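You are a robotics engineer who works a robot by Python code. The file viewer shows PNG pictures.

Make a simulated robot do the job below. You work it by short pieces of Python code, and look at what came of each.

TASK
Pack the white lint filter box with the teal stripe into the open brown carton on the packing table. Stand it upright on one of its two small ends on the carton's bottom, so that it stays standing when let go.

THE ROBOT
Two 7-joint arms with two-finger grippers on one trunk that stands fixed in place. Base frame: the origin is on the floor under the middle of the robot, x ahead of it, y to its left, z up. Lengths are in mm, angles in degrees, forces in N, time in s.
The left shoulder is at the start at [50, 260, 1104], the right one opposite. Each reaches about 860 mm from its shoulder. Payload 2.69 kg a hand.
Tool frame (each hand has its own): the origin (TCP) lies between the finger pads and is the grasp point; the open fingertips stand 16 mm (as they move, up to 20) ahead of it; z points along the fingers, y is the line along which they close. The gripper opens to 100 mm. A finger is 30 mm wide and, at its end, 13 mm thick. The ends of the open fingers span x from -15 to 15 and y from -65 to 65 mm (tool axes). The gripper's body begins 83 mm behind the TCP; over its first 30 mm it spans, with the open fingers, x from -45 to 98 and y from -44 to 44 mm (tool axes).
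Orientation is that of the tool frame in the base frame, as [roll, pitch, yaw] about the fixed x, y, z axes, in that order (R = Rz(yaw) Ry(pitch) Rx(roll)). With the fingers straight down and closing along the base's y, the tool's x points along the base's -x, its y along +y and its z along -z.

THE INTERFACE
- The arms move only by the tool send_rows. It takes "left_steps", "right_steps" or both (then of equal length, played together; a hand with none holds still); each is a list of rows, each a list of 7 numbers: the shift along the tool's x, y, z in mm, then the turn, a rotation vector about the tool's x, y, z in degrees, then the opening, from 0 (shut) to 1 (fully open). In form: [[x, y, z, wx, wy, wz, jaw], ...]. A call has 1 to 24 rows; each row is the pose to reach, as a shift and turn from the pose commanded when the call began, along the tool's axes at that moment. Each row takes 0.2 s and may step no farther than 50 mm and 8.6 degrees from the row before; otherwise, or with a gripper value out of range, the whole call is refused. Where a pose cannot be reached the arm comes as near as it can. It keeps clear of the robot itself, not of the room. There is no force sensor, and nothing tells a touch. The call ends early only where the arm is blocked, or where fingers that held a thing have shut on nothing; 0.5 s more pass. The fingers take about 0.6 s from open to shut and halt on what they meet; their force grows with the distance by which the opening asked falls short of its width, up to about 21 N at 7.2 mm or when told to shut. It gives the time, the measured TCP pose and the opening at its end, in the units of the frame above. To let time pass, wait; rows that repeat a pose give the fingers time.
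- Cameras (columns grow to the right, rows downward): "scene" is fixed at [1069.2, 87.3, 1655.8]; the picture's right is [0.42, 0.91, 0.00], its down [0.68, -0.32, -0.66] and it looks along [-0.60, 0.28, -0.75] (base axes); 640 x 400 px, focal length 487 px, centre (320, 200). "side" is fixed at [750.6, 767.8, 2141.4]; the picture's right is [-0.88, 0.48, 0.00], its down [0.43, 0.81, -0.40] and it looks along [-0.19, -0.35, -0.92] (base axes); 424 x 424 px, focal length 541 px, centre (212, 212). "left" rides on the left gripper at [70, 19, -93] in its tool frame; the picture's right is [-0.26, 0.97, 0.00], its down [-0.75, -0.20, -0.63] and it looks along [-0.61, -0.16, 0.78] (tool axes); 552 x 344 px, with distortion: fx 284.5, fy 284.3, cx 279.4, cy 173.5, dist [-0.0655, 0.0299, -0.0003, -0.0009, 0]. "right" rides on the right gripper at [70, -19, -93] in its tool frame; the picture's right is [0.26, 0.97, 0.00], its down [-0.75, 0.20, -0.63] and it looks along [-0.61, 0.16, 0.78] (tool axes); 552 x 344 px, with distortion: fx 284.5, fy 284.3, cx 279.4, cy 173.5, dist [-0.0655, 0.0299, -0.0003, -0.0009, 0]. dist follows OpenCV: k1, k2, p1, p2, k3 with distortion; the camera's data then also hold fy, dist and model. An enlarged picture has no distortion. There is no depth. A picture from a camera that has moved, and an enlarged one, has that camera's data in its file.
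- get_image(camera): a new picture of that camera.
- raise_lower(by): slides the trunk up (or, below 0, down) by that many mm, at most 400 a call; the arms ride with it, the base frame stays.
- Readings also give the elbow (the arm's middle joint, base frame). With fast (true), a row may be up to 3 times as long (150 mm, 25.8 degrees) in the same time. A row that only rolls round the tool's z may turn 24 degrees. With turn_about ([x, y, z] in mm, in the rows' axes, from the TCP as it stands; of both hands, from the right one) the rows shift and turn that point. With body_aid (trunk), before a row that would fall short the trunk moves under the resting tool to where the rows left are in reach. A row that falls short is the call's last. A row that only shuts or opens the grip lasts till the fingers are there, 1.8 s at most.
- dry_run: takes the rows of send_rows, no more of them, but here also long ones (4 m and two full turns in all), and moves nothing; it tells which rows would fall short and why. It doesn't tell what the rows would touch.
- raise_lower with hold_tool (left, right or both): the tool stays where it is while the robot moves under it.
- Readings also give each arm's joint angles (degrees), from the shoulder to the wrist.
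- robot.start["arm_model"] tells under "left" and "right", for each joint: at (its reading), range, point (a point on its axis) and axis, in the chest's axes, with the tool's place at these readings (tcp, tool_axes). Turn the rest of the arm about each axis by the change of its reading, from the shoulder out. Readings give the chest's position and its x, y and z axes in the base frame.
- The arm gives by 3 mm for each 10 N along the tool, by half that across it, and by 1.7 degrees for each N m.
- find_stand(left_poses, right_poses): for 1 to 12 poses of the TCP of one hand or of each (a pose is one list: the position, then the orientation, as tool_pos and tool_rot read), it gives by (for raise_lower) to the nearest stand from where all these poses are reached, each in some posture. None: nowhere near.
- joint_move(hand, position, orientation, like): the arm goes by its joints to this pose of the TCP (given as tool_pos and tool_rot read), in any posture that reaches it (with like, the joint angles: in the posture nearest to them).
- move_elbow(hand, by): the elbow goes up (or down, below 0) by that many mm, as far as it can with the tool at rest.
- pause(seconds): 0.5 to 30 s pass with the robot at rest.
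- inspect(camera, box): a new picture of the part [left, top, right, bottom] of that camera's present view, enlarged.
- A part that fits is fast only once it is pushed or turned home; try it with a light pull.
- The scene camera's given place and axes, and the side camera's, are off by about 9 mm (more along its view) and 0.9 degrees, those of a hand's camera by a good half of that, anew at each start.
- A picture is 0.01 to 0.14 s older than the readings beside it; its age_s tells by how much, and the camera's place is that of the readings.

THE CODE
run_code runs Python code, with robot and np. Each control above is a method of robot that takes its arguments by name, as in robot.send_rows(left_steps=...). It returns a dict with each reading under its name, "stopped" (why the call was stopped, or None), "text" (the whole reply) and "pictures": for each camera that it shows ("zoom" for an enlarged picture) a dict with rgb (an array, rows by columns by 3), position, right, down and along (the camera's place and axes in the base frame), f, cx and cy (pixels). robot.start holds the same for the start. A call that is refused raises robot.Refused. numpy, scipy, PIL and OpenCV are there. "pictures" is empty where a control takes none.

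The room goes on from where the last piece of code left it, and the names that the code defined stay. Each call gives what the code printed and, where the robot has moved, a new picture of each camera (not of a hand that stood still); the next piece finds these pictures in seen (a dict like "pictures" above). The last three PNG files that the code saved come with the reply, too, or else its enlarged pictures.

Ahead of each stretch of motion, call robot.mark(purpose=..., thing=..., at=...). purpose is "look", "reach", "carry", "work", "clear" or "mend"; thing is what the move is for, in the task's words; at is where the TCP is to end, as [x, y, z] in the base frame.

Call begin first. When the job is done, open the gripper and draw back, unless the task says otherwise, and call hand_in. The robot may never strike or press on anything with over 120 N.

Request:
begin()

```text
The code runs in /workdir/runs/start0.
clock: 0.0
left_tool_pos: [341.4, 487.3, 1170.4]
left_tool_rot: [179.9, 0.1, -180.0]
left_finger_gap: 100.1
left_joint angles: [9.1, 119.9, 13.3, 97.7, 123.9, -106.3, 14.0]
left_elbow: [40.4, 544.8, 1272.9]
right_tool_pos: [372.0, 61.5, 1227.7]
right_tool_rot: [179.8, 0.0, -179.9]
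right_finger_gap: 99.9
right_joint angles: [123.9, -3.2, -72.4, 68.3, -61.5, 114.2, -96.9]
right_elbow: [319.4, -222.6, 1292.1]
trunk travel left (down, up): [-162.0, 161.0]
chest position: [0.4, -0.9, 1103.4]
chest axes: [[1.0, 0.0004, 0.0], [-0.0004, 1.0, 0.0], [0.0, 0.0, 1.0]]
at 0 s; pictures: scene, right, left, side
```

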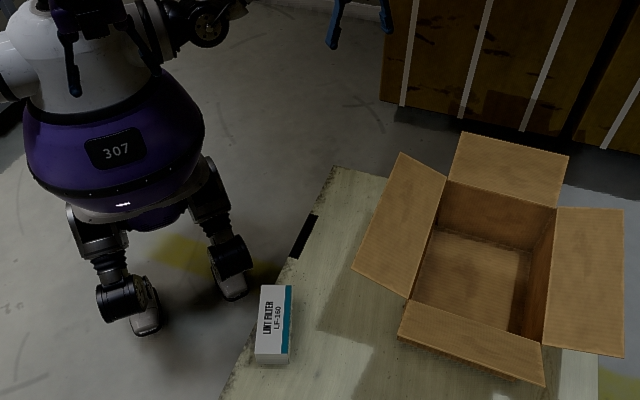

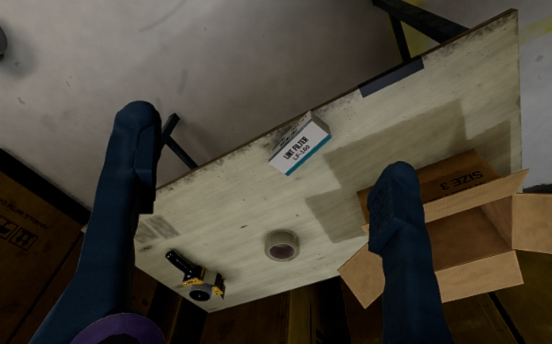

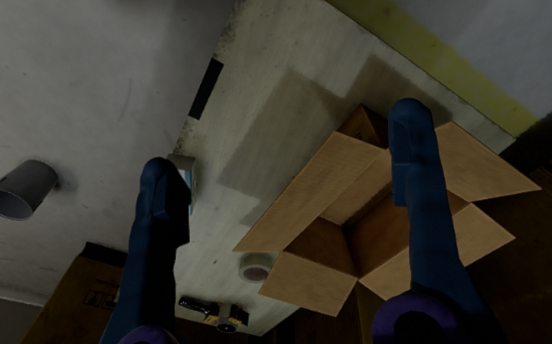

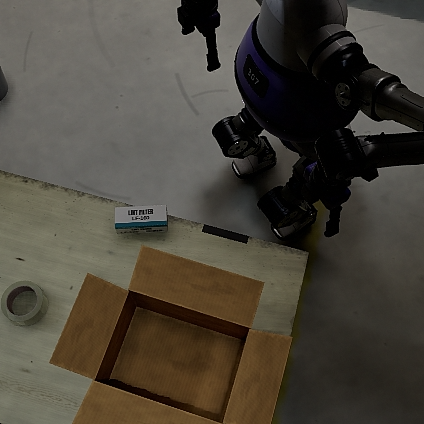

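```python
import json, cv2
from PIL import Image
s=robot.start
print(s.keys())
print(s['text'])
print(s['arm_model'])
for k,p in s['pictures'].items():
    print(k,{a:b for a,b in p.items() if a!='rgb'})
z1=robot.inspect(camera='scene',box=[225,275,325,375])
z2=robot.inspect(camera='side',box=[100,180,180,260])
z3=robot.inspect(camera='right',box=[250,95,350,195])
for z in (z1,z2,z3):
    print(z['text'],{a:b for a,b in z['pictures']['zoom'].items() if a!='rgb'}, z['pictures']['zoom']['rgb'].shape)
```

```text
dict_keys(['stopped', 'text', 'clock', 'left_tool_pos', 'left_tool_rot', 'left_finger_gap', 'left_joint angles', 'left_elbow', 'right_tool_pos', 'right_tool_rot', 'right_finger_gap', 'right_joint angles', 'right_elbow', 'trunk travel left (down, up)', 'chest position', 'chest axes', 'pictures', 'arm_model'])
clock: 0.0
left_tool_pos: [341.4, 487.3, 1170.4]
left_tool_rot: [179.9, 0.1, -180.0]
left_finger_gap: 100.1
left_joint angles: [9.1, 119.9, 13.3, 97.7, 123.9, -106.3, 14.0]
left_elbow: [40.4, 544.8, 1272.9]
right_tool_pos: [372.0, 61.5, 1227.7]
right_tool_rot: [179.8, 0.0, -179.9]
right_finger_gap: 99.9
right_joint angles: [123.9, -3.2, -72.4, 68.3, -61.5, 114.2, -96.9]
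right_elbow: [319.4, -222.6, 1292.1]
trunk travel left (down, up): [-162.0, 161.0]
chest position: [0.4, -0.9, 1103.4]
chest axes: [[1.0, 0.0004, 0.0], [-0.0004, 1.0, 0.0], [0.0, 0.0, 1.0]]
{'left': {'at': [9.14, 119.93, 13.31, 97.69, 123.88, -106.35, 13.97], 'range': [[-66.0, 170.0], [-23.0, 147.0], [-147.0, 147.0], [2.0, 144.0], [-164.0, 164.0], [-115.0, 115.0], [-172.0, 172.0]], 'point': [[50.0, 191.4, 0.0], [50.0, 260.0, 0.0], [42.2, 345.8, 48.8], [42.4, 543.7, 169.6], [138.7, 537.0, 209.2], [341.4, 487.0, 270.7], [341.5, 487.0, 215.7]], 'axis': [[0.0, -1.0, 0.0], [0.9873, 0.0, 0.1588], [0.0792, -0.8667, -0.4925], [0.3612, 0.4855, -0.7961], [-0.9313, 0.2298, -0.2824], [-0.2394, -0.9709, -0.0004], [-0.0011, -0.0002, 1.0]], 'slides': [False, False, False, False, False, False, False], 'tcp': [341.6, 487.1, 65.7], 'tool_axes': [[-1.0, -0.0021, -0.0011], [-0.0021, 1.0, 0.0002], [0.0011, 0.0002, -1.0]]}, 'right': {'at': [123.87, -3.2, -72.41, 68.29, -61.5, 114.21, -96.9], 'range': [[-66.0, 170.0], [-23.0, 147.0], [-147.0, 147.0], [2.0, 144.0], [-164.0, 164.0], [-115.0, 115.0], [-172.0, 172.0]], 'point': [[50.0, -191.4, 0.0], [50.0, -260.0, 0.0], [132.1, -254.5, 55.1], [319.3, -222.6, 188.1], [347.5, -135.9, 238.9], [371.3, 61.0, 328.4], [371.3, 61.1, 273.4]], 'axis': [[0.0, -1.0, 0.0], [0.5573, 0.0, -0.8303], [0.829, 0.0558, 0.5565], [-0.5173, -0.3017, 0.8009], [0.1092, 0.9049, 0.4115], [-0.9928, 0.1199, -0.0002], [0.0004, 0.0015, -1.0]], 'slides': [False, False, False, False, False, False, False], 'tcp': [371.3, 61.3, 123.4], 'tool_axes': [[-1.0, -0.0003, -0.0004], [-0.0003, 1.0, 0.0015], [0.0004, 0.0015, -1.0]]}}
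scene {'position': array([1069.2,   87.3, 1655.8]), 'right': array([0.4208, 0.9072, 0.    ]), 'down': array([ 0.683 , -0.3168, -0.6581]), 'along': array([-0.597 ,  0.2769, -0.7529]), 'f': 486.8, 'cx': 320.0, 'cy': 200.0, 'age_s': 0.032}
right {'position': array([ 301. ,   42.1, 1318.7]), 'right': array([-2.586e-01,  9.660e-01,  4.000e-04]), 'down': array([0.7495, 0.2004, 0.6309]), 'along': array([ 0.6094,  0.1634, -0.7759]), 'f': 284.5, 'cx': 279.4, 'cy': 173.5, 'fy': 284.3, 'dist': array([-0.0655,  0.0299, -0.0003, -0.0009,  0.    ]), 'model': 'radial', 'age_s': 0.055}
left {'position': array([ 269.5,  506.8, 1262.1]), 'right': array([0.2557, 0.9668, 0.0021]), 'down': array([ 0.7509, -0.1999,  0.6295]), 'along': array([ 0.6089, -0.1593, -0.777 ]), 'f': 284.5, 'cx': 279.4, 'cy': 173.5, 'fy': 284.3, 'dist': array([-0.0655,  0.0299, -0.0003, -0.0009,  0.    ]), 'model': 'radial', 'age_s': 0.038}
side {'position': array([ 750.6,  767.8, 2141.4]), 'right': array([-0.8799,  0.4751,  0.    ]), 'down': array([ 0.435 ,  0.8056, -0.4021]), 'along': array([-0.1911, -0.3538, -0.9156]), 'f': 541.0, 'cx': 212.0, 'cy': 212.0, 'age_s': 0.047}
4.00 times; it has an f, cx and cy of its own {'position': array([1069.2,   87.3, 1655.8]), 'right': array([0.4208, 0.9072, 0.    ]), 'down': array([ 0.683 , -0.3168, -0.6581]), 'along': array([-0.597 ,  0.2769, -0.7529]), 'f': 1947.4, 'cx': 500.0, 'cy': -300.0, 'age_s': 0.032} (400, 640, 3)
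5.30 times; it has an f, cx and cy of its own {'position': array([ 750.6,  767.8, 2141.4]), 'right': array([-0.8799,  0.4751,  0.    ]), 'down': array([ 0.435 ,  0.8056, -0.4021]), 'along': array([-0.1911, -0.3538, -0.9156]), 'f': 2867.2, 'cx': 593.6, 'cy': 169.6, 'age_s': 0.047} (424, 424, 3)
3.44 times; it has an f, cx and cy of its own {'position': array([ 301. ,   42.1, 1318.7]), 'right': array([-2.586e-01,  9.660e-01,  4.000e-04]), 'down': array([0.7495, 0.2004, 0.6309]), 'along': array([ 0.6094,  0.1634, -0.7759]), 'f': 978.1, 'cx': 204.2, 'cy': 272.2, 'age_s': 0.055} (347, 552, 3)
at 0 s; pictures: 002_zoom.png, 003_zoom.png, 004_zoom.png
```

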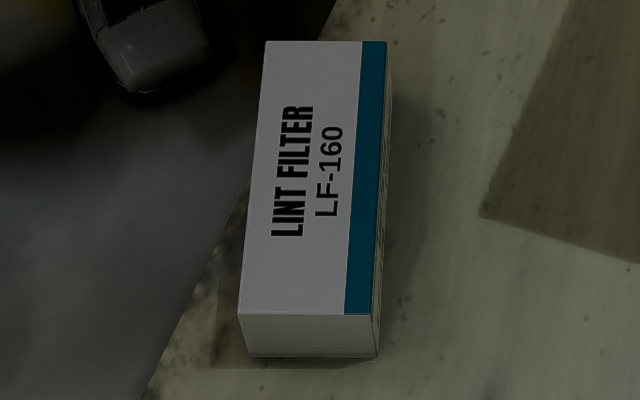

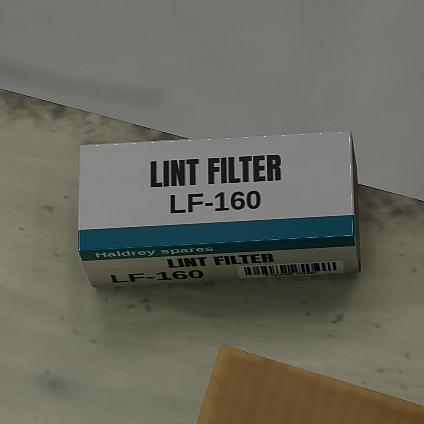

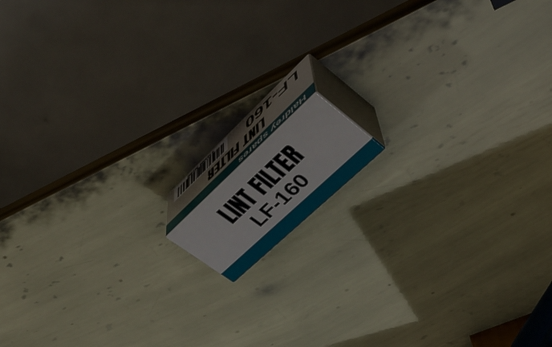

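```python
def ray(p,uv):
    u,v=uv
    if 'dist' in p and p.get('dist') is not None:
        K=np.array([[p['f'],0,p['cx']],[0,p.get('fy',p['f']),p['cy']],[0,0,1]])
        x,y=cv2.undistortPoints(np.array([[[u,v]]],float),K,np.array(p['dist']))[0,0]
    else:
        x=(u-p['cx'])/p['f'];y=(v-p['cy'])/p['f']
    d=x*np.array(p['right'])+y*np.array(p['down'])+np.array(p['along'])
    return np.array(p['position'],float),d/np.linalg.norm(d)
def tri(obs):
    A=np.zeros((3,3));b=np.zeros(3);R=[ray(p,uv) for p,uv in obs]
    for o,d in R:
        M=np.eye(3)-np.outer(d,d);A+=M;b+=M@o
    X=np.linalg.solve(A,b)
    return X,[round(float(np.linalg.norm(np.cross(X-o,d))),1) for o,d in R]
def onz(p,uv,z):
    o,d=ray(p,uv);return o+d*(z-o[2])/d[2]
def proj(p,X):
    d=np.array(X,float)-p['position']
    x=d@p['right']/(d@p['along']);y=d@p['down']/(d@p['along'])
    if 'dist' in p and p.get('dist') is not None:
        k1,k2,p1,p2,k3=p['dist'];r2=x*x+y*y;k=1+k1*r2+k2*r2*r2
        x,y=x*k+2*p1*x*y+p2*(r2+2*x*x),y*k+p1*(r2+2*y*y)+2*p2*x*y
    return np.array([p['cx']+p['f']*x,p['cy']+p.get('fy',p['f'])*y])
np.set_printoptions(precision=1,suppress=True)
Z1,Z2,Z3=[z['pictures']['zoom'] for z in (z1,z2,z3)]
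C={'TL':[(237,314),(79,145),(166,235)],'TR':[(265,41),(351,131),(316,92)],'BR':[(386,41),(355,236),(385,147)],'BL':[(371,314),(78,251),(234,282)]}
P={}
for k,v in C.items():
    P[k],e=tri(list(zip((Z1,Z2,Z3),v)));print(k,P[k],e)
for a,b in (('TL','TR'),('TR','BR'),('BR','BL'),('BL','TL')):print(a,b,np.linalg.norm(P[a]-P[b]))
print(tri([(Z1,(377,358)),(Z2,(94,287))]),tri([(Z3,(374,107)),(Z2,(360,272))]))
z4=robot.inspect(camera='scene',box=[330,110,640,400])
z5=robot.inspect(camera='side',box=[40,164,300,424])
z6=robot.inspect(camera='left',box=[220,90,552,330])
Z4,Z5,Z6=[z['pictures']['zoom'] for z in (z4,z5,z6)]
```

```text
TL [687.3 123.6 808.6] [12.5, 11.6, 9.4]
TR [561.4 183.6 812.2] [13.0, 12.3, 10.4]
BR [586.4 237.1 812.1] [13.8, 12.0, 10.7]
BL [712.9 177.8 810.3] [12.8, 10.9, 9.4]
TL TR 139.46079890618805
TR BR 59.073671639736965
BR BL 139.8016813016372
BL TL 59.95550134092613
(array([722.4, 186. , 796.6]), [0.8, 0.8]) (array([589.5, 229.1, 750.4]), [7.7, 7.7])
at 0 s; pictures: 005_zoom.png, 006_zoom.png, 007_zoom.png
```

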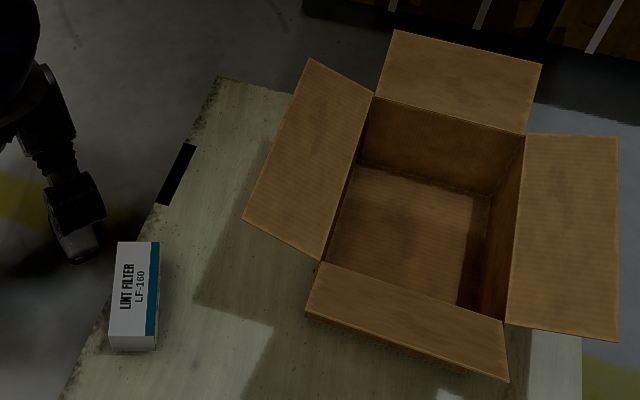

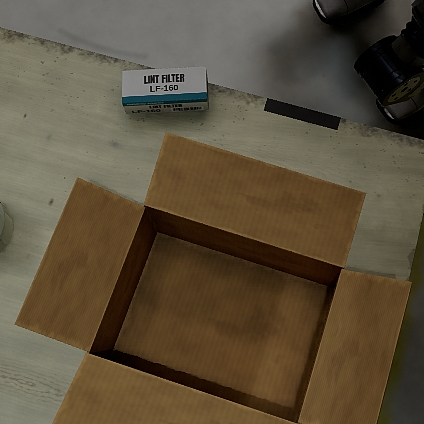

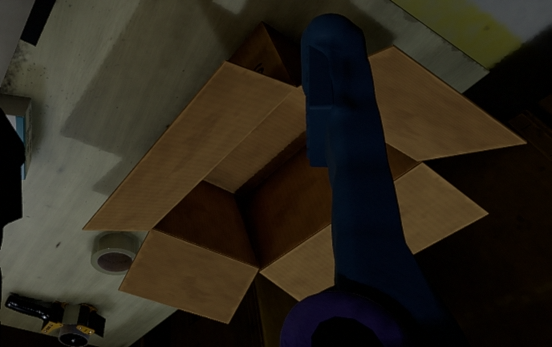

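```python
def bright(p,name,g=0.6,scale=1):
    im=(255*(p['rgb']/255.0)**g).astype(np.uint8)
    if scale!=1: im=cv2.resize(im,None,fx=scale,fy=scale,interpolation=cv2.INTER_CUBIC)
    Image.fromarray(im).save(name)
Z7=robot.inspect(camera='right',box=[320,130,552,320])['pictures']['zoom']
Z8=robot.inspect(camera='right',box=[340,0,540,120])['pictures']['zoom']
Z9=robot.inspect(camera='scene',box=[300,0,420,75])['pictures']['zoom']
bright(Z7,'a.png');bright(Z8,'b.png');bright(Z9,'c.png')
```

```text
at 0 s; pictures: a.png, b.png, c.png
```

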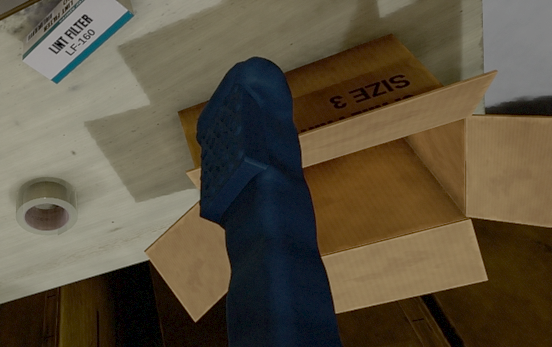

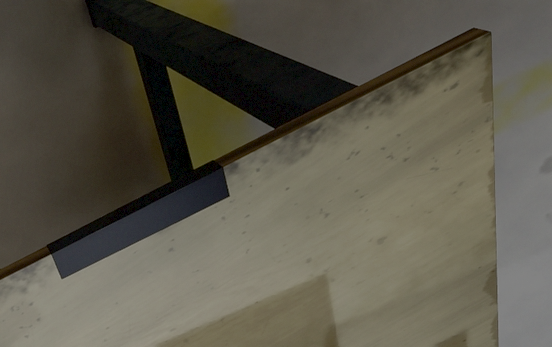

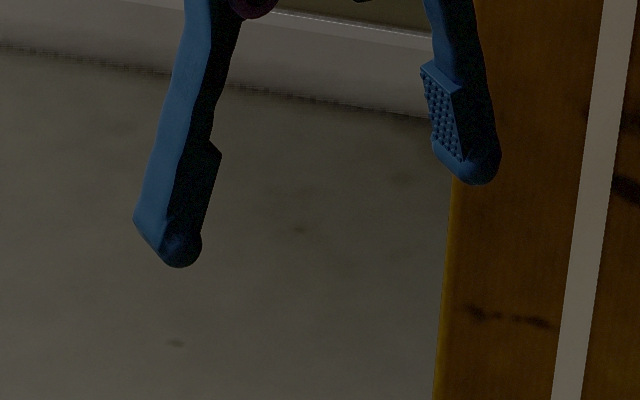

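```python
Z10=robot.inspect(camera='scene',box=[10,20,150,110])['pictures']['zoom']
Z11=robot.inspect(camera='side',box=[170,0,250,80])['pictures']['zoom']
Z12=robot.inspect(camera='side',box=[285,175,370,260])['pictures']['zoom']
bright(Z10,'a.png',0.45);bright(Z11,'b.png',0.45);bright(Z12,'c.png',0.45)
```

```text
at 0 s; pictures: a.png, b.png, c.png
```

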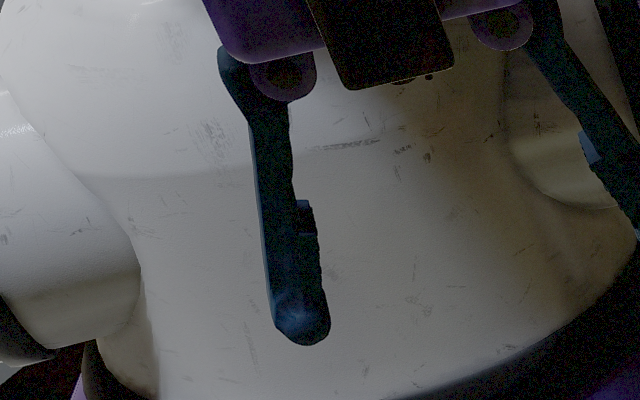

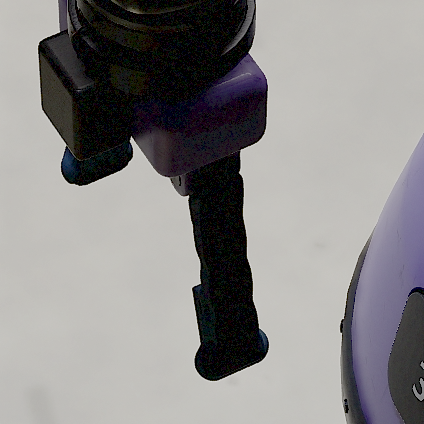

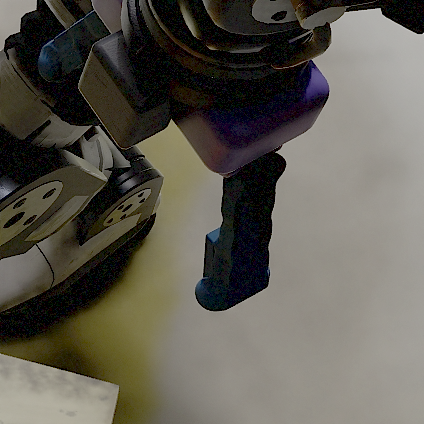

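```python
from scipy.optimize import least_squares
from scipy.spatial.transform import Rotation as Rot
S=s['pictures']
obs={ 'TL':[('scene',Z1,(237,314)),('side',Z2,(79,145)),('right',Z3,(166,235))],
'TR':[('scene',Z1,(265,41)),('side',Z2,(351,131)),('right',Z3,(316,92))],
'BR':[('scene',Z1,(386,41)),('side',Z2,(355,236)),('right',Z3,(385,147))],
'BL':[('scene',Z1,(371,314)),('side',Z2,(78,251)),('right',Z3,(234,282))],
'bBL':[('scene',Z1,(377,358)),('side',Z2,(94,287))],
'bBR':[('right',Z3,(374,107)),('side',Z2,(360,272))],
'A':[('scene',Z4,(322,262)),('side',Z5,(146,205)),('left',Z6,(152,229))],
'B':[('scene',Z4,(374,95)),('side',Z5,(343,267)),('right',Z7,(467,116))],
'C':[('scene',Z4,(525,135)),('left',Z6,(420,161)),('right',Z7,(468,218))],
'D':[('scene',Z4,(504,321)),('side',Z5,(90,353)),('left',Z6,(260,270))],
'FA':[('scene',Z4,(242,218)),('side',Z5,(165,132)),('left',Z6,(83,229)),('right',Z7,(187,172))],
'FB':[('scene',Z4,(310,58)),('side',Z5,(366,192)),('left',Z6,(226,62)),('right',Z7,(497,70))],
'GB':[('scene',Z4,(394,30)),('side',Z5,(411,282)),('left',Z6,(392,46))],
'GC':[('scene',Z4,(542,64)),('left',Z6,(526,143))],
'HC':[('scene',Z4,(619,137)),('left',Z6,(488,213)),('right',Z7,(487,281))],
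'IA':[('scene',Z4,(305,310)),('side',Z5,(78,178)),('left',Z6,(119,289)),('right',Z7,(145,251))],
'ID':[('scene',Z4,(509,382)),('side',Z5,(15,324)),('left',Z6,(229,323)),('right',Z7,(195,321))],
'Tc':[('scene',Z4,(218,76)),('side',Z12,(119,385)),('right',Z8,(491,32))],
'tp1':[('scene',Z4,(168,206)),('side',Z5,(264,111)),('right',Z8,(61,279))],
'tp2':[('scene',Z4,(197,146)),('side',Z5,(338,130)),('right',Z8,(230,196))],
'bB':[('left',Z6,(263,22)),('right',Z7,(391,34))],
}
def Rm(rpy):return Rot.from_euler('xyz',rpy,degrees=True).as_matrix()
Lp=np.array(s['left_tool_pos']);LR=Rm(s['left_tool_rot']);Rp=np.array(s['right_tool_pos']);RR=Rm(s['right_tool_rot'])
known=[('scene',Z9,(168,235),Lp+LR@[0,-57.5,9]),('scene',Z9,(467,153),Lp+LR@[0,57.5,9]),('scene',Z10,(300,310),Rp+RR@[0,-57.5,9]),
('side',Z11,(232,353),Rp+RR@[0,57.5,9]),('side',Z11,(97,159),Rp+RR@[0,-57.5,9]),('side',Z12,(233,284),Lp+LR@[0,57.5,9])]
for c,p,uv,X in known:print(c,uv,proj(p,X))
cams=['scene','side','right','left'];names=list(obs)
def adj(p,d):
    q=dict(p);R=Rot.from_rotvec(np.radians(d[3:])).as_matrix()
    q['position']=p['position']+d[:3]
    for k in('right','down','along'):q[k]=R@p[k]
    return q
X0=np.array([tri([(p,uv) for c,p,uv in obs[n]])[0] for n in names])
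def res(x):
    D={c:x[6*i:6*i+6] for i,c in enumerate(cams)};X=dict(zip(names,x[24:].reshape(-1,3)));r=[]
    for n in names:
        for c,p,uv in obs[n]:r+=list((proj(adj(p,D[c]),X[n])-uv)/1.2)
    for c,p,uv,K in known:r+=list((proj(adj(p,D[c]),K)-uv)/6)
    for c in cams:
        k=1 if c in('scene','side') else 0.55
        r+=list(D[c][:3]/(6*k))+list(D[c][3:]/(0.55*k))
    for grp in(['TL','TR','BR','BL'],['bBL','bBR','Tc','tp1','tp2','bB'],['A','B','C','D']):
        z=np.array([X[n][2] for n in grp]);r+=list((z-z.mean())/1.0)
    return np.array(r)
sol=least_squares(res,np.r_[np.zeros(24),X0.ravel()],loss='soft_l1')
Dc={c:sol.x[6*i:6*i+6] for i,c in enumerate(cams)};X=dict(zip(names,sol.x[24:].reshape(-1,3)))
np.set_printoptions(precision=2)
print(sol.cost,Dc)
for n in names:print(n,X[n],[round(float(np.linalg.norm(proj(adj(p,Dc[c]),X[n])-uv)),1) for c,p,uv in obs[n]])
for a,b in (('TL','TR'),('TR','BR'),('BR','BL'),('BL','TL'),('A','B'),('B','C'),('C','D'),('D','A')):print(a,b,np.linalg.norm(X[a]-X[b]))
```

```text
scene (168, 235) [119.6 259.9]
scene (467, 153) [409.4 185.6]
scene (300, 310) [281.8 314.9]
side (232, 353) [285.1 332.3]
side (97, 159) [150.6 136.5]
side (233, 284) [286.3 277.7]
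19.406504437432844 {'scene': array([-19.5 ,   2.39, -10.79,  -0.94,  -0.19,   0.31]), 'side': array([ 2.37,  2.77,  9.7 ,  0.16,  0.71, -0.79]), 'right': array([-1.94,  2.23,  1.63,  0.09,  0.11,  0.22]), 'left': array([-2.51, -1.7 ,  6.66, -0.05, -0.2 , -0.18])}
TL [673.17 121.18 812.63] [0.2, 0.6, 1.0]
TR [548.18 180.72 813.09] [1.3, 1.1, 0.7]
BR [573.02 233.92 812.91] [0.3, 0.4, 0.6]
BL [698.6  174.84 813.41] [0.5, 0.9, 0.3]
bBL [698.14 174.64 763.56] [0.3, 0.4]
bBR [573.44 233.72 763.63] [0.1, 0.1]
A [741.66 383.23 920.45] [1.5, 1.9, 0.9]
B [539.64 594.76 920.79] [0.4, 1.1, 0.5]
C [692.82 741.28 920.71] [0.3, 0.4, 0.5]
D [893.94 528.72 920.82] [0.3, 0.8, 0.9]
FA [667.95 310.66 958.07] [0.6, 1.3, 0.7, 0.4]
FB [463.47 525.86 958.1 ] [0.9, 0.7, 1.0, 1.0]
GB [477.42 662.65 970.7 ] [0.4, 0.4, 0.1]
GC [628.15 805.42 973.62] [0.2, 0.1]
HC [767.15 812.58 959.76] [0.6, 0.6, 0.6]
IA [805.99 316.4  970.11] [0.4, 0.2, 0.3, 0.6]
ID [957.1  459.23 971.92] [0.2, 0.1, 0.6, 0.2]
Tc [265.52 473.2  763.42] [0.8, 0.4, 0.5]
tp1 [492.56 279.35 763.61] [0.8, 0.8, 0.4]
tp2 [401.16 370.5  763.6 ] [0.1, 0.6, 0.2]
bB [538.01 596.17 763.44] [0.4, 0.5]
TL TR 138.44581296938202
TR BR 58.721735002181674
BR BL 138.78593681078254
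BL TL 59.37865279463979
A B 292.5111137061722
B C 211.97162877814426
C D 292.6301983169003
D A 210.60671864892234
at 0 s; pictures: none, as the robot has not moved
```

```python
AM=s['arm_model']['left']
def fk(q,chest=np.array(s['chest position'])):
    R=np.eye(3);t=np.zeros(3);pts=[]
    for i in range(7):
        p=np.array(AM['point'][i]);a=np.array(AM['axis'][i]);a=a/np.linalg.norm(a)
        pts.append(R@p+t+chest)
        Ri=Rot.from_rotvec(a*np.radians(q[i]-AM['at'][i])).as_matrix()
        t=t+R@(p-Ri@p);R=R@Ri
    return R@np.array(AM['tcp'])+t+chest,R@np.array(AM['tool_axes']).T,pts
q=np.array(AM['at'])
for e in(2,10,20,30,40,50):
    q[3]=e;p,R,pts=fk(q);print(e,np.linalg.norm(pts[5]-pts[1]))
ez=np.array([0,0,1.])
u=(X['TL']-X['TR']+X['BL']-X['BR']);u[2]=0;u/=np.linalg.norm(u);v=np.cross(ez,u)
bc=(X['TL']+X['TR']+X['BL']+X['BR'])/4;print(bc,u,np.degrees(np.arctan2(u[1],u[0])))
cc=(X['A']+X['B']+X['C']+X['D'])/4;cs=X['D']-X['A']+X['C']-X['B'];cs[2]=0;cs/=np.linalg.norm(cs);cl=np.cross(ez,cs);print(cc,cs,np.degrees(np.arctan2(cs[1],cs[0])))
def frame(x,z):return np.c_[x,np.cross(z,x),z]
def Rgrasp(a,u):
    a=np.radians(a);return frame(-(np.sin(a)*u+np.cos(a)*ez),np.cos(a)*u-np.sin(a)*ez)
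def Rplace(a,yaw):
    a=np.radians(a);w=np.array([np.cos(np.radians(yaw)),np.sin(np.radians(yaw)),0]);return frame(np.cos(a)*w+np.sin(a)*ez,np.sin(a)*w-np.cos(a)*ez)
def row(p0,R0,p,R,j):return [float(x) for x in list(R0.T@(p-p0))+list(np.degrees(Rot.from_matrix(R0.T@R).as_rotvec()))+[j]]
def rz(d):return Rot.from_euler('z',d,degrees=True).as_matrix()
def rpy(R):return Rot.from_matrix(R).as_euler('xyz',degrees=True)
a=44
Rg=Rgrasp(a,u);pg=bc-u*40;pg[2]=794
for yaw in(44,30):
  for sg in(1,-1):
    pf=cc+cs*28+cl*15;pf[2]=877
    way=[(pg-Rg[:,2]*90,Rg),(pg,Rg),(pg+ez*100,Rg)]
    ph=cc-cs*130;ph[2]=1085
    dy=yaw+25.3
    for t in(.25,.5,.75,1):
        way.append(((pg+ez*200)*(1-t)+ph*t,rz(dy*t)@Rg@rz(sg*180*t)))
    Rf=Rplace(a,yaw)
    way+=[(pf+ez*150-cs*30,Rf),(pf,Rf)]
    r=robot.dry_run(left_steps=[row(Lp,LR,p,R,1) for p,R in way]);print(yaw,sg,r['text'])
print(r.keys())
```

```text
2 650.6707493634332
10 651.0813300057758
20 647.1362056097463
30 638.2671620537578
40 624.5417481780897
50 606.0645059012693
[623.24 177.67 813.01] [ 0.9  -0.43  0.  ] -25.333061107398596
[717.01 562.   920.69] [0.72 0.69 0.  ] 43.710949390278124
44 1 left hand would fall short: row 2, 9 (row 2: joint 1, 2 at its end (1 is at the shoulder); short by 28.0 mm and 0.0 degrees; another posture of the arm reaches the last pose; with body_aid the robot looks for a place from which the rows are in reach)
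44 -1 left hand would fall short: row 2, 6, 7, 9 (row 2: joint 1, 2 at its end (1 is at the shoulder); short by 28.0 mm and 0.0 degrees; another posture of the arm reaches the last pose; with body_aid the robot looks for a place from which the rows are in reach)
30 1 left hand would fall short: row 2, 9 (row 2: joint 1, 2 at its end (1 is at the shoulder); short by 28.0 mm and 0.0 degrees; another posture of the arm reaches the last pose; with body_aid the robot looks for a place from which the rows are in reach)
30 -1 left hand would fall short: row 2, 6, 7, 9 (row 2: joint 1, 2 at its end (1 is at the shoulder); short by 28.0 mm and 0.0 degrees; another posture of the arm reaches the last pose; with body_aid the robot looks for a place from which the rows are in reach)
dict_keys(['stopped', 'text', 'left hand would fall short', 'pictures'])
at 0 s; pictures: scene, side
```

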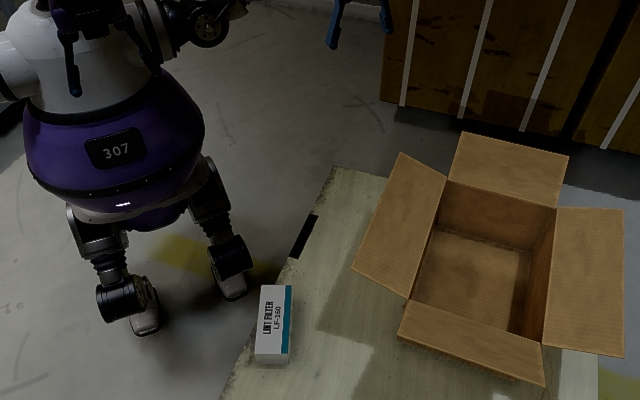

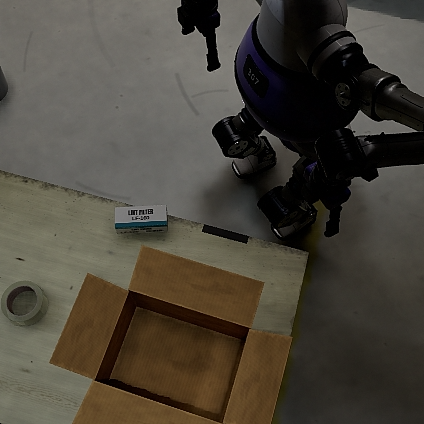

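```python
lo,hi=np.array(AM['range']).T
def swivel(q):
    p,R,pts=fk(q);S_,E,W=pts[1],pts[3],pts[5];n=(W-S_)/np.linalg.norm(W-S_)
    d=-ez+n*n[2];d/=np.linalg.norm(d);l=np.cross(n,d);e=E-S_
    return np.degrees(np.arctan2(e@l,e@d))
def ik(p,R,sw,q0,dz=0):
    def f(q):
        pp,Rr,_=fk(q);return np.r_[pp+ez*dz-p,5*np.degrees(Rot.from_matrix(R.T@Rr).as_rotvec()),0.3*(swivel(q)-sw)]
    o=least_squares(f,np.array(q0,float));return o.x,np.linalg.norm(o.fun[:6])
np.set_printoptions(precision=1,linewidth=160)
for sw in(20,40,60,80,100):
    for q0 in([50,20,60,70,100,-50,0],[50,20,-60,70,100,-50,0]):
        q,e=ik(pg,Rg,sw,q0);print('grasp',sw,q,round(e,1),fk(q)[2][3])
for yaw in (44,30):
  pf=cc+cs*28+cl*25;pf[2]=877
  for sw in(20,40,60,80,100):
    q,e=ik(pf,Rplace(a,yaw),sw,[70,30,60,30,100,-50,150]);pts=fk(q)[2];print('place',yaw,sw,q,round(e,1),pts[3],np.linalg.norm(pts[5]-pts[1]))
```

```text
grasp 20 [ 18.9  15.2 -13.2 102.9  26.4 -71.4  -7. ] 0.0 [172.4 341.3 807.3]
grasp 20 [ 18.9  15.2 -13.2 102.9  26.4 -71.4  -7. ] 0.0 [172.4 341.3 807.3]
grasp 40 [ 24.8  29.6 -28.3 102.8  32.9 -63.5   7.9] 0.0 [188.7 413.9 846.1]
grasp 40 [ 24.8  29.6 -28.3 102.8  32.9 -63.5   7.9] 0.0 [188.7 413.9 846.1]
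grasp 60 [  36.5   41.7  -48.   102.9  217.3   54.4 -157. ] 0.0 [213.5 467.8 905.5]
grasp 60 [ 36.5  41.7 -48.  102.8  37.3 -54.4  23. ] 0.0 [213.4 467.8 905.5]
grasp 80 [  55.8   49.2  -74.7  102.8  218.9   44.5 -140.6] 0.0 [243.7 496.4 978.3]
grasp 80 [ 55.8  49.2 -74.7 102.8  38.9 -44.5  39.4] 0.0 [243.7 496.4 978.3]
grasp 100 [  79.4   49.2 -105.5  102.8  215.8   34.8 -120.8] 0.0 [ 275.8  496.3 1055.9]
grasp 100 [  79.4   49.2 -105.5  102.8   35.8  -34.8   59.2] 0.0 [ 275.7  496.3 1055.8]
place 44 20 [ 59.8  27.3  -7.3  41.9  -1.1 -64.  210.9] 0.0 [314.8 408.  972.2] 621.3186407429088
place 44 40 [ 62.2  34.  -27.3  41.9  14.  -63.2 218.9] 0.0 [305.3 435.9 989. ] 621.3189882178116
place 44 60 [ 67.6  39.5 -49.3  41.9  29.  -60.5 226.6] 0.0 [ 299.8  457.2 1014.8] 621.3198176031354
place 44 80 [ 75.8  42.8 -73.4  41.9  44.1 -56.2 233.4] 0.0 [ 299.   469.5 1046.4] 621.3209586652097
place 44 100 [ 85.4  43.3 -98.7  41.9  59.4 -50.5 239. ] 0.0 [ 303.   471.1 1080.1] 621.3221600791636
place 30 20 [ 56.5  30.1  -4.3  46.   11.2 -61.5 193. ] 0.0 [300.  423.5 962. ] 613.9679309782302
place 30 40 [ 58.7  37.6 -24.   46.   25.3 -59.  201.7] 0.0 [287.7 453.9 980.7] 613.9688070440847
place 30 60 [ 64.6  43.8 -46.3  46.   39.3 -54.8 209.6] 0.0 [ 280.3  477.3 1009.4] 613.9701082918161
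place 30 80 [ 74.   47.8 -71.6  46.   53.4 -49.1 216.6] 0.0 [ 278.7  490.9 1044.5] 613.9716027117087
place 30 100 [ 85.4  48.5 -98.6  46.   68.  -42.2 222. ] 0.0 [ 283.   493.  1081.9] 613.972989529656
at 0 s; pictures: none, as the robot has not moved
```

```python
ppre=pg-Rg[:,2]*95
qpre,e=ik(ppre,Rg,68,[40,45,-55,110,38,-50,28]);print(ppre,rpy(Rg),qpre,e)
q0=np.array(AM['at'])
for t in np.linspace(0,1,11):
    p,R,pts=fk(q0*(1-t)+qpre*t);print(round(t,1),p,'z',R[:,2],'cam',p+R@[98,19,-100],'wrist',pts[5],'elb',pts[3])
```

```text
[525.3 224.  860. ] [180.   46.  154.7] [ 36.8  55.5 -45.8 120.5  43.2 -59.4  30.1] 3.0298210268570384e-10
0.0 [ 342.   486.2 1169.1] z [ 0.  0. -1.] cam [ 243.9  505.  1269. ] wrist [ 341.8  486.1 1374.1] elb [  42.8  542.8 1273. ]
0.1 [ 356.8  513.6 1121.8] z [ 0.1  0.  -1. ] cam [ 253.   525.9 1216.9] wrist [ 346.6  511.6 1326.6] elb [  42.2  560.7 1238.5]
0.2 [ 373.1  530.  1072.6] z [ 0.1  0.  -1. ] cam [ 264.6  538.1 1162.7] wrist [ 353.3  525.8 1276.6] elb [  45.1  574.5 1202.5]
0.3 [ 391.7  534.4 1023.7] z [ 0.1  0.  -1. ] cam [ 278.7  541.1 1108.3] wrist [ 361.7  528.3 1226.4] elb [  51.7  583.8 1165.8]
0.4 [412.7 526.  977.2] z [ 0.2  0.  -1. ] cam [ 295.3  534.3 1055.3] wrist [ 371.2  519.3 1177.8] elb [  61.8  588.5 1129.3]
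0.5 [435.9 504.6 935.5] z [ 0.3  0.  -1. ] cam [ 314.   517.7 1005.7] wrist [ 380.9  499.4 1132.9] elb [  75.4  588.6 1093.6]
0.6 [460.1 470.3 900.6] z [ 0.3  0.  -0.9] cam [334.2 491.4 961.1] wrist [ 389.7  469.7 1093.1] elb [  92.1  584.1 1059.6]
0.7 [483.8 423.7 874.4] z [ 0.4 -0.  -0.9] cam [355.  455.8 923. ] wrist [ 396.5  431.7 1059.7] elb [ 111.4  575.1 1027.9]
0.8 [504.5 365.8 858.4] z [ 0.5 -0.1 -0.9] cam [375.3 411.5 892.7] wrist [ 399.9  387.2 1033.4] elb [133.  561.8 999.2]
0.9 [519.4 298.4 853.5] z [ 0.6 -0.2 -0.8] cam [393.2 359.5 871.1] wrist [ 398.7  338.3 1014.4] elb [156.3 544.3 973.9]
1.0 [525.3 224.  860. ] z [ 0.7 -0.3 -0.7] cam [406.9 301.1 859. ] wrist [ 392.   287.1 1002.4] elb [180.6 522.9 952.6]
at 0 s; pictures: none, as the robot has not moved
```

```python
def quad(a,b,c,d,n=30):
    t=np.linspace(0,1,n);return np.array([(a*(1-i)+b*i)*(1-j)+(d*(1-i)+c*i)*j for i in t for j in t])
dn=np.array([0,0,-157.]);HD=X['HC']+X['D']-X['C']
cart=np.vstack([quad(X['A'],X['B'],X['FB'],X['FA']),quad(X['B'],X['C'],X['GC'],X['GB']),quad(X['C'],X['D'],HD,X['HC']),quad(X['D'],X['A'],X['IA'],X['ID'])]+[quad(X[i],X[j],X[j]+dn,X[i]+dn) for i,j in('AB','BC','CD','DA')])
def dbox(P,lo_,hi_):return np.linalg.norm(np.maximum(np.maximum(lo_-P,P-hi_),0),axis=1).min()
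def clear(p,R):
    P=(cart-p)@R
    return dict(fing=dbox(P,np.array([-15,-68,-83]),np.array([15,68,20])),body=dbox(P,np.array([-45,-46,-113]),np.array([98,46,-83])),back=dbox(P,np.array([-55,-60,-250]),np.array([100,60,-113])))
for pm,am,ya in(([470,280,1020],60,-18),([480,250,1000],55,-22),([490,240,1020],55,-22),([460,300,1050],62,-16)):
    pm=np.array(pm,float);Rmid=Rgrasp(am,rz(ya)[:,0])
    qm,e=ik(pm,Rmid,75,[40,60,-45,120,53,-70,28]);print(pm,qm,round(e,2))
    out=[]
    for t in np.linspace(0,1,21):
        p,R,pts=fk(q0*(1-t)+qm*t);out.append(min(clear(p,R).values()))
    print(np.array(out),fk(qm)[2][5],fk(qm)[2][3])
```

```text
[ 470.  280. 1020.] [ 78.3  66.4 -57.9 124.2  79.6 -86.6  37.1] 0.0
[218.7 207.9 195.9 183.  169.4 155.3 140.8 126.2 111.4  96.6  81.6  66.7  53.7  49.3  51.3  55.3  61.8  70.3  80.7  93.2 107.4] [ 372.5  311.6 1197.6] [ 197.   554.8 1084.1]
[ 480.  250. 1000.] [ 72.6  64.2 -57.  126.4  72.8 -80.3  37. ] 0.0
[218.7 205.5 191.1 175.8 160.  143.8 127.5 111.1  94.8  78.5  62.2  45.8  35.2  35.9  40.2  46.3  55.   65.8  78.7  94.2 111.6] [ 371.   294.  1167.9] [ 205.1  548.9 1066.3]
[ 490.  240. 1020.] [ 78.5  61.3 -60.  123.7  74.7 -82.   37.7] 0.0
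[218.7 206.1 192.2 177.2 161.5 145.2 128.6 111.8  94.9  78.   60.9  44.5  37.9  38.6  42.8  49.2  58.4  70.1  84.2 100.5 119. ] [ 381.   284.  1187.9] [ 222.4  540.4 1078.5]
[ 460.  300. 1050.] [ 86.3  68.5 -60.6 122.4  85.8 -90.3  36.6] 0.0
[218.7 210.3 200.6 189.8 178.2 165.9 153.1 140.  126.5 112.8  99.1  85.4  73.4  67.3  68.4  72.2  77.9  85.7  95.5 106.9 119.8] [ 367.5  326.5 1231. ] [ 187.7  559.9 1104.4]
at 0 s; pictures: none, as the robot has not moved
```

```python
from scipy.spatial.transform import Slerp
pm=np.array([465,290,1045.]);Rmid=Rgrasp(61,rz(-17)[:,0])
qm,e=ik(pm,Rmid,72,[80,66,-58,122,82,-88,36]);print(qm,e)
robot.mark(purpose='reach',thing='white lint filter box with the teal stripe',at=[float(x) for x in pg])
r=robot.joint_move(hand='left',position=[float(x) for x in pm],orientation=[float(x) for x in rpy(Rmid)],like=[float(x) for x in qm])
print(r['text'])
```

```text
[ 79.3  65.8 -53.6 122.7  82.7 -91.8  36.5] 1.76887882740525e-13
clock: 2.9
left_tool_pos: [464.8, 288.8, 1045.9]
left_tool_rot: [-179.9, 29.0, 163.1]
left_finger_gap: 100.1
left_joint angles: [77.8, 65.2, -51.7, 122.7, 82.2, -92.7, 36.7]
left_elbow: [203.9, 550.7, 1083.1]
right_tool_pos: [371.9, 61.6, 1227.8]
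right_tool_rot: [179.8, 0.0, -179.9]
right_finger_gap: 99.9
right_joint angles: [124.0, -3.3, -72.4, 68.1, -61.5, 114.3, -97.0]
right_elbow: [319.4, -222.6, 1292.1]
trunk travel left (down, up): [-162.0, 161.0]
chest position: [-0.2, 1.2, 1103.5]
chest axes: [[1.0, -0.0001, 0.0001], [0.0001, 1.0, -0.0001], [-0.0001, 0.0001, 1.0]]
at 3 s; pictures: scene, left, side
```

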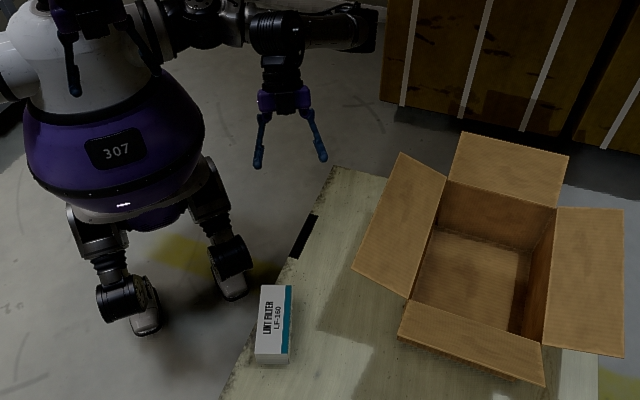

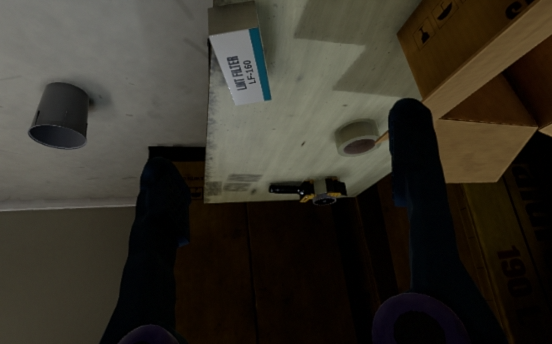

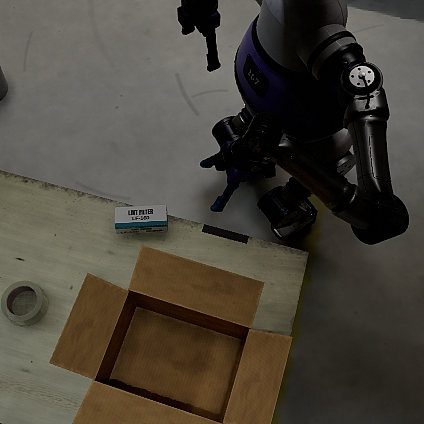

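```python
r1=r
Y1=robot.inspect(camera='left',box=[160,0,330,110])['pictures']['zoom']
Y2=robot.inspect(camera='scene',box=[220,70,360,175])['pictures']['zoom']
Y3=robot.inspect(camera='side',box=[185,100,305,220])['pictures']['zoom']
bright(Y1,'a.png',0.7,2);bright(Y2,'b.png',0.45,2);bright(Y3,'c.png',0.4,2)
for n in('TL','TR','BR','BL','bBR'):print(n,2*proj(Y1,X[n]))
p1=np.array(r1['left_tool_pos']);R1=Rm(r1['left_tool_rot'])
for sy in(-1,1):print(2*proj(adj(Y2,Dc['scene']),p1+R1@[0,57.5*sy,9]),2*proj(adj(Y3,Dc['side']),p1+R1@[0,57.5*sy,9]))
```

```text
TL [498.5 672.5]
TR [334.6 235. ]
BR [643.9 182.6]
BL [723.2 640.2]
bBR [619.8   6. ]
[389.2 721.5] [151.6 452.5]
[883.9 670.6] [226.2 762. ]
at 3 s; pictures: a.png, b.png, c.png
```

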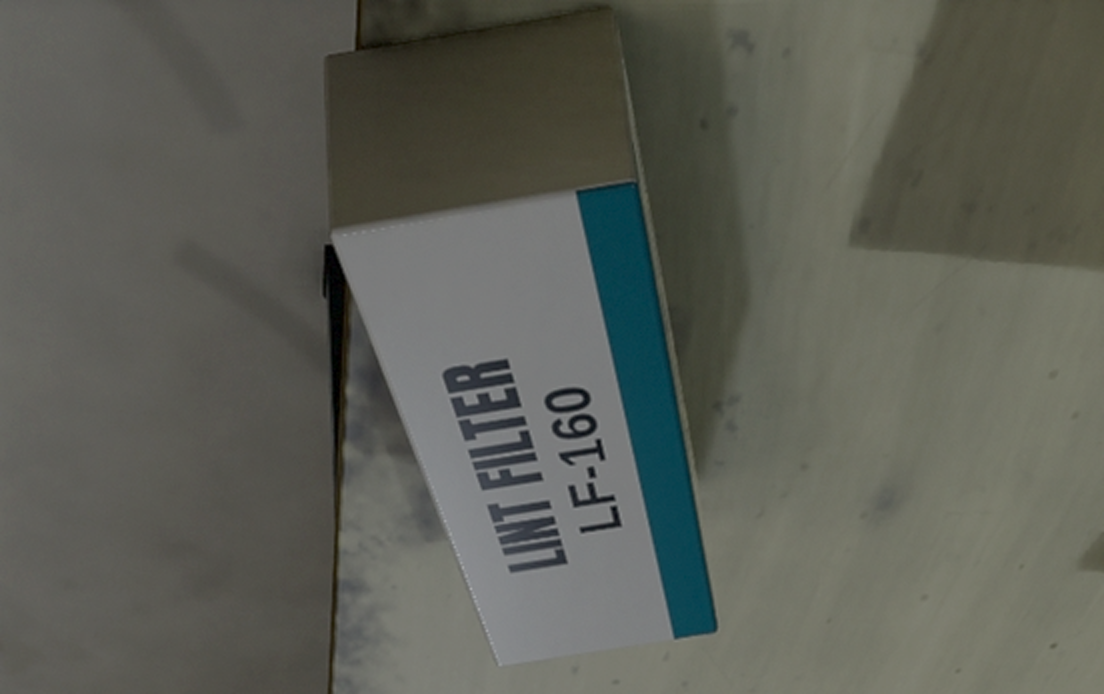

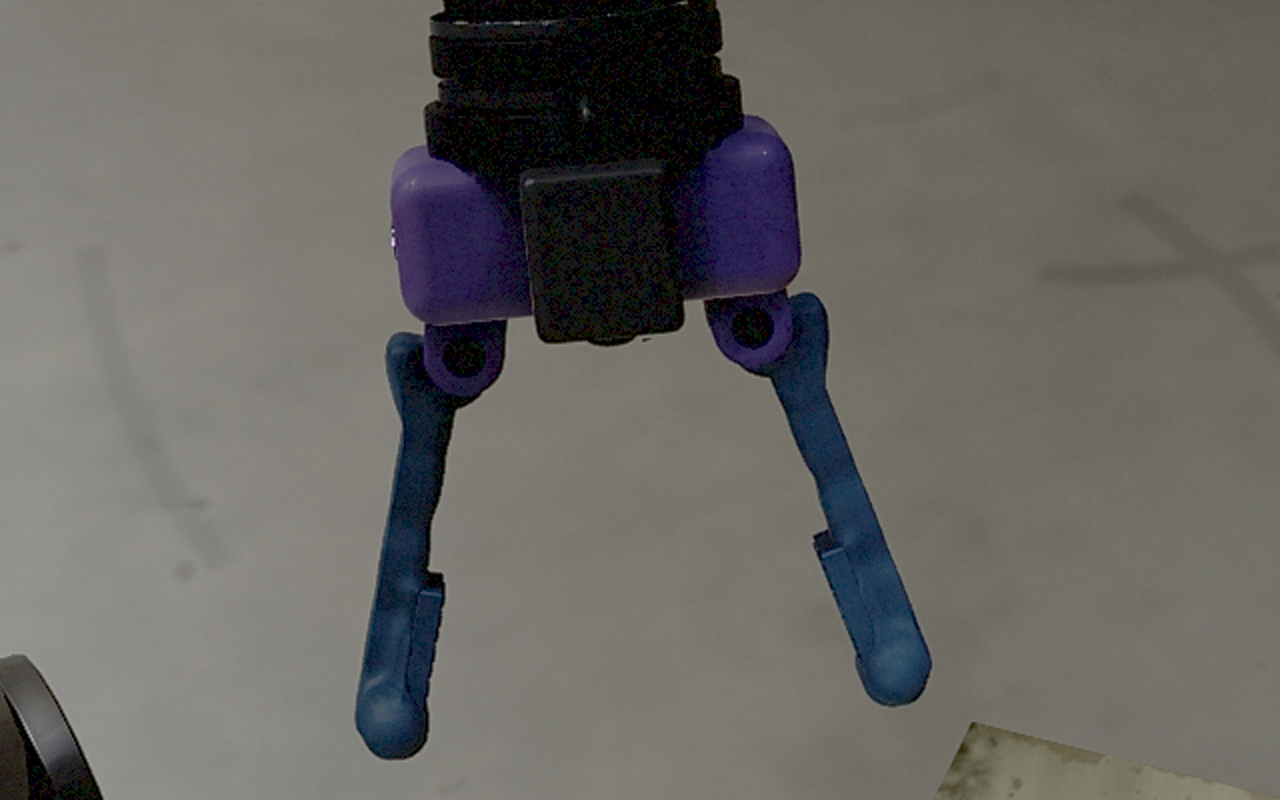

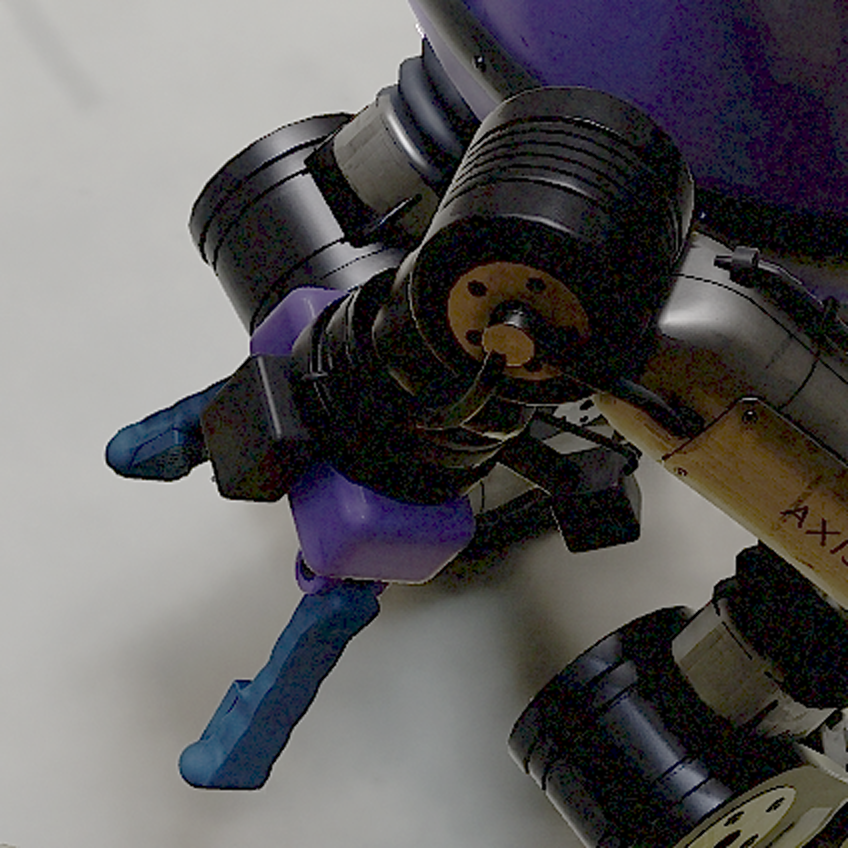

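```python
for n,uv in dict(TL=(498,666),TR=(331,234),BR=(637,181),BL=(718,632),bBR=(612,7)).items():obs[n].append(('left',Y1,(uv[0]/2,uv[1]/2)))
known+=[('scene',Y2,(392/2,722/2),p1+R1@[0,-57.5,9]),('scene',Y2,(893/2,670/2),p1+R1@[0,57.5,9]),('side',Y3,(225/2,765/2),p1+R1@[0,57.5,9]),('side',Y3,(149/2,456/2),p1+R1@[0,-57.5,9])]
def adj(p,d):
    q=dict(p);B=np.c_[p['right'],p['down'],p['along']];R=Rot.from_rotvec(B@np.radians(d[3:])).as_matrix()
    q['position']=p['position']+B@d[:3]
    for k in('right','down','along'):q[k]=R@p[k]
    return q
sol=least_squares(res,np.r_[np.zeros(24),np.array([X[n] for n in names]).ravel()],loss='soft_l1')
Dc={c:sol.x[6*i:6*i+6] for i,c in enumerate(cams)};X=dict(zip(names,sol.x[24:].reshape(-1,3)))
print(sol.cost,Dc)
for n in names:print(n,X[n],[round(float(np.linalg.norm(proj(adj(p,Dc[c]),X[n])-uv)),1) for c,p,uv in obs[n]])
u=(X['TL']-X['TR']+X['BL']-X['BR']);u[2]=0;BLn=np.linalg.norm(u)/2;u/=np.linalg.norm(u);v=np.cross(ez,u)
bc=(X['TL']+X['TR']+X['BL']+X['BR'])/4;print(bc,BLn,np.degrees(np.arctan2(u[1],u[0])))
cc=(X['A']+X['B']+X['C']+X['D'])/4;print(cc)
print('inner floor corners',tri([(adj(Z4,Dc['scene']),(357,163)),(adj(Z5,Dc['side']),(328,287))]))
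```

```text
22.509279847659876 {'scene': array([-5.7, -4.1, 19.6, -0.4, -0.9,  0.4]), 'side': array([ -3.2,   2.2, -12.3,   0.3,   1.1,   0.5]), 'right': array([ 2.1, -1.8, -3.1,  0.2,  0.2, -0. ]), 'left': array([-0.3, -1. , -5.5, -0.2, -0.2,  0.4])}
TL [671.5 119.7 809.7] [0.1, 0.6, 1.0, 0.0]
TR [546.  179.5 810.2] [1.1, 1.0, 1.0, 0.2]
BR [571.2 232.9 810.2] [0.4, 0.4, 0.6, 0.1]
BL [697.  173.4 810.3] [0.9, 0.8, 0.4, 0.9]
bBL [696.6 173.3 760.7] [0.4, 0.4]
bBR [571.5 232.6 761. ] [0.3, 0.2, 0.3]
A [740.7 383.  917.3] [1.7, 2.0, 1.2]
B [538.4 595.4 917.9] [0.3, 1.1, 0.6]
C [692.5 742.1 917.8] [0.6, 0.4, 0.4]
D [894.  528.4 917.7] [0.3, 0.9, 0.8]
FA [667.  310.3 954.9] [0.5, 1.6, 1.2, 0.2]
FB [462.1 527.  955.3] [0.4, 1.1, 1.1, 1.0]
GB [476.2 663.8 968.6] [0.5, 0.4, 0.2]
GC [627.9 806.2 971.2] [0.0, 0.0]
HC [767.2 813.1 957. ] [0.3, 0.4, 0.3]
IA [805.5 315.7 966.8] [0.3, 0.1, 0.6, 0.8]
ID [957.4 458.7 968.6] [0.2, 0.1, 0.5, 0.2]
Tc [262.7 473.4 760.9] [0.7, 0.4, 0.4]
tp1 [490.3 278.5 760.9] [0.8, 0.8, 0.4]
tp2 [398.7 370.2 761. ] [0.2, 0.6, 0.3]
bB [536.9 597.2 760.6] [0.8, 1.1]
[621.4 176.4 810.1] 139.12414271429287 -25.405356141623255
[716.4 562.2 917.7]
inner floor corners (array([546.8, 589.2, 767.1]), [0.6, 0.6])
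at 3 s; pictures: none, as the robot has not moved
```

```python
a=44
Rg=Rgrasp(a,u);pg=bc-u*38;pg[2]=791
def bez(P,t):
    P=[np.array(p,float) for p in P]
    while len(P)>1:P=[x*(1-t)+y*t for x,y in zip(P,P[1:])]
    return P[0]
def ease(t):t=min(max(t,0),1);return t*t*(3-2*t)
def slerp(Ra,Rb,t):return Ra@Rot.from_rotvec(Rot.from_matrix(Ra.T@Rb).as_rotvec()*t).as_matrix()
def steps(p0,R0,way):
    pp,Rr=p0,R0;o=[]
    for w in way:
        o.append((np.linalg.norm(w[0]-pp),np.degrees(Rot.from_matrix(Rr.T@w[1]).magnitude())));pp,Rr=w[0],w[1]
    return np.array(o).max(0)
N=13
way=[]
for i in range(1,N+1):
    t=ease(i/N);way.append((bez([pm,pm+[15,-15,-90],pg-Rg[:,2]*120,pg],t),slerp(Rmid,Rg,min(1,t/0.8))))
print(steps(pm,Rmid,way),[round(min(clear(*w).values())) for w in way])
for w in way:print(w[0])
pf=cc+cs*28+cl*15;pf[2]=767+107.5;Rf=Rplace(a,43.7)
ph=cc-cs*150;ph[2]=1085
w2=[((pg+ez*200)*(1-t)+ph*t,rz(69*t)@Rg@rz(180*t)) for t in(0,.25,.5,.75,1)]+[(pf+ez*150-cs*30,Rf),(pf,Rf)]
print(robot.dry_run(left_steps=[row(pm,Rmid,p,R,1) for p,R in way+w2])['text'])
```

```text
[34.4  2.7] [116, 109, 100, 93, 91, 97, 105, 112, 115, 111, 110, 110, 110]
[ 465.8  289.2 1040.5]
[ 468.   286.8 1027.9]
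[ 471.9  282.4 1009. ]
[477.7 275.7 985.3]
[485.7 266.6 958.5]
[496.2 255.6 930. ]
[509.3 243.3 901.1]
[524.6 230.7 873.1]
[541.4 218.6 847.2]
[558.1 208.1 824.7]
[572.8 199.9 806.9]
[583.2 194.6 795.2]
[587.1 192.7 791. ]
every row is in reach
at 3 s; pictures: scene, side
```

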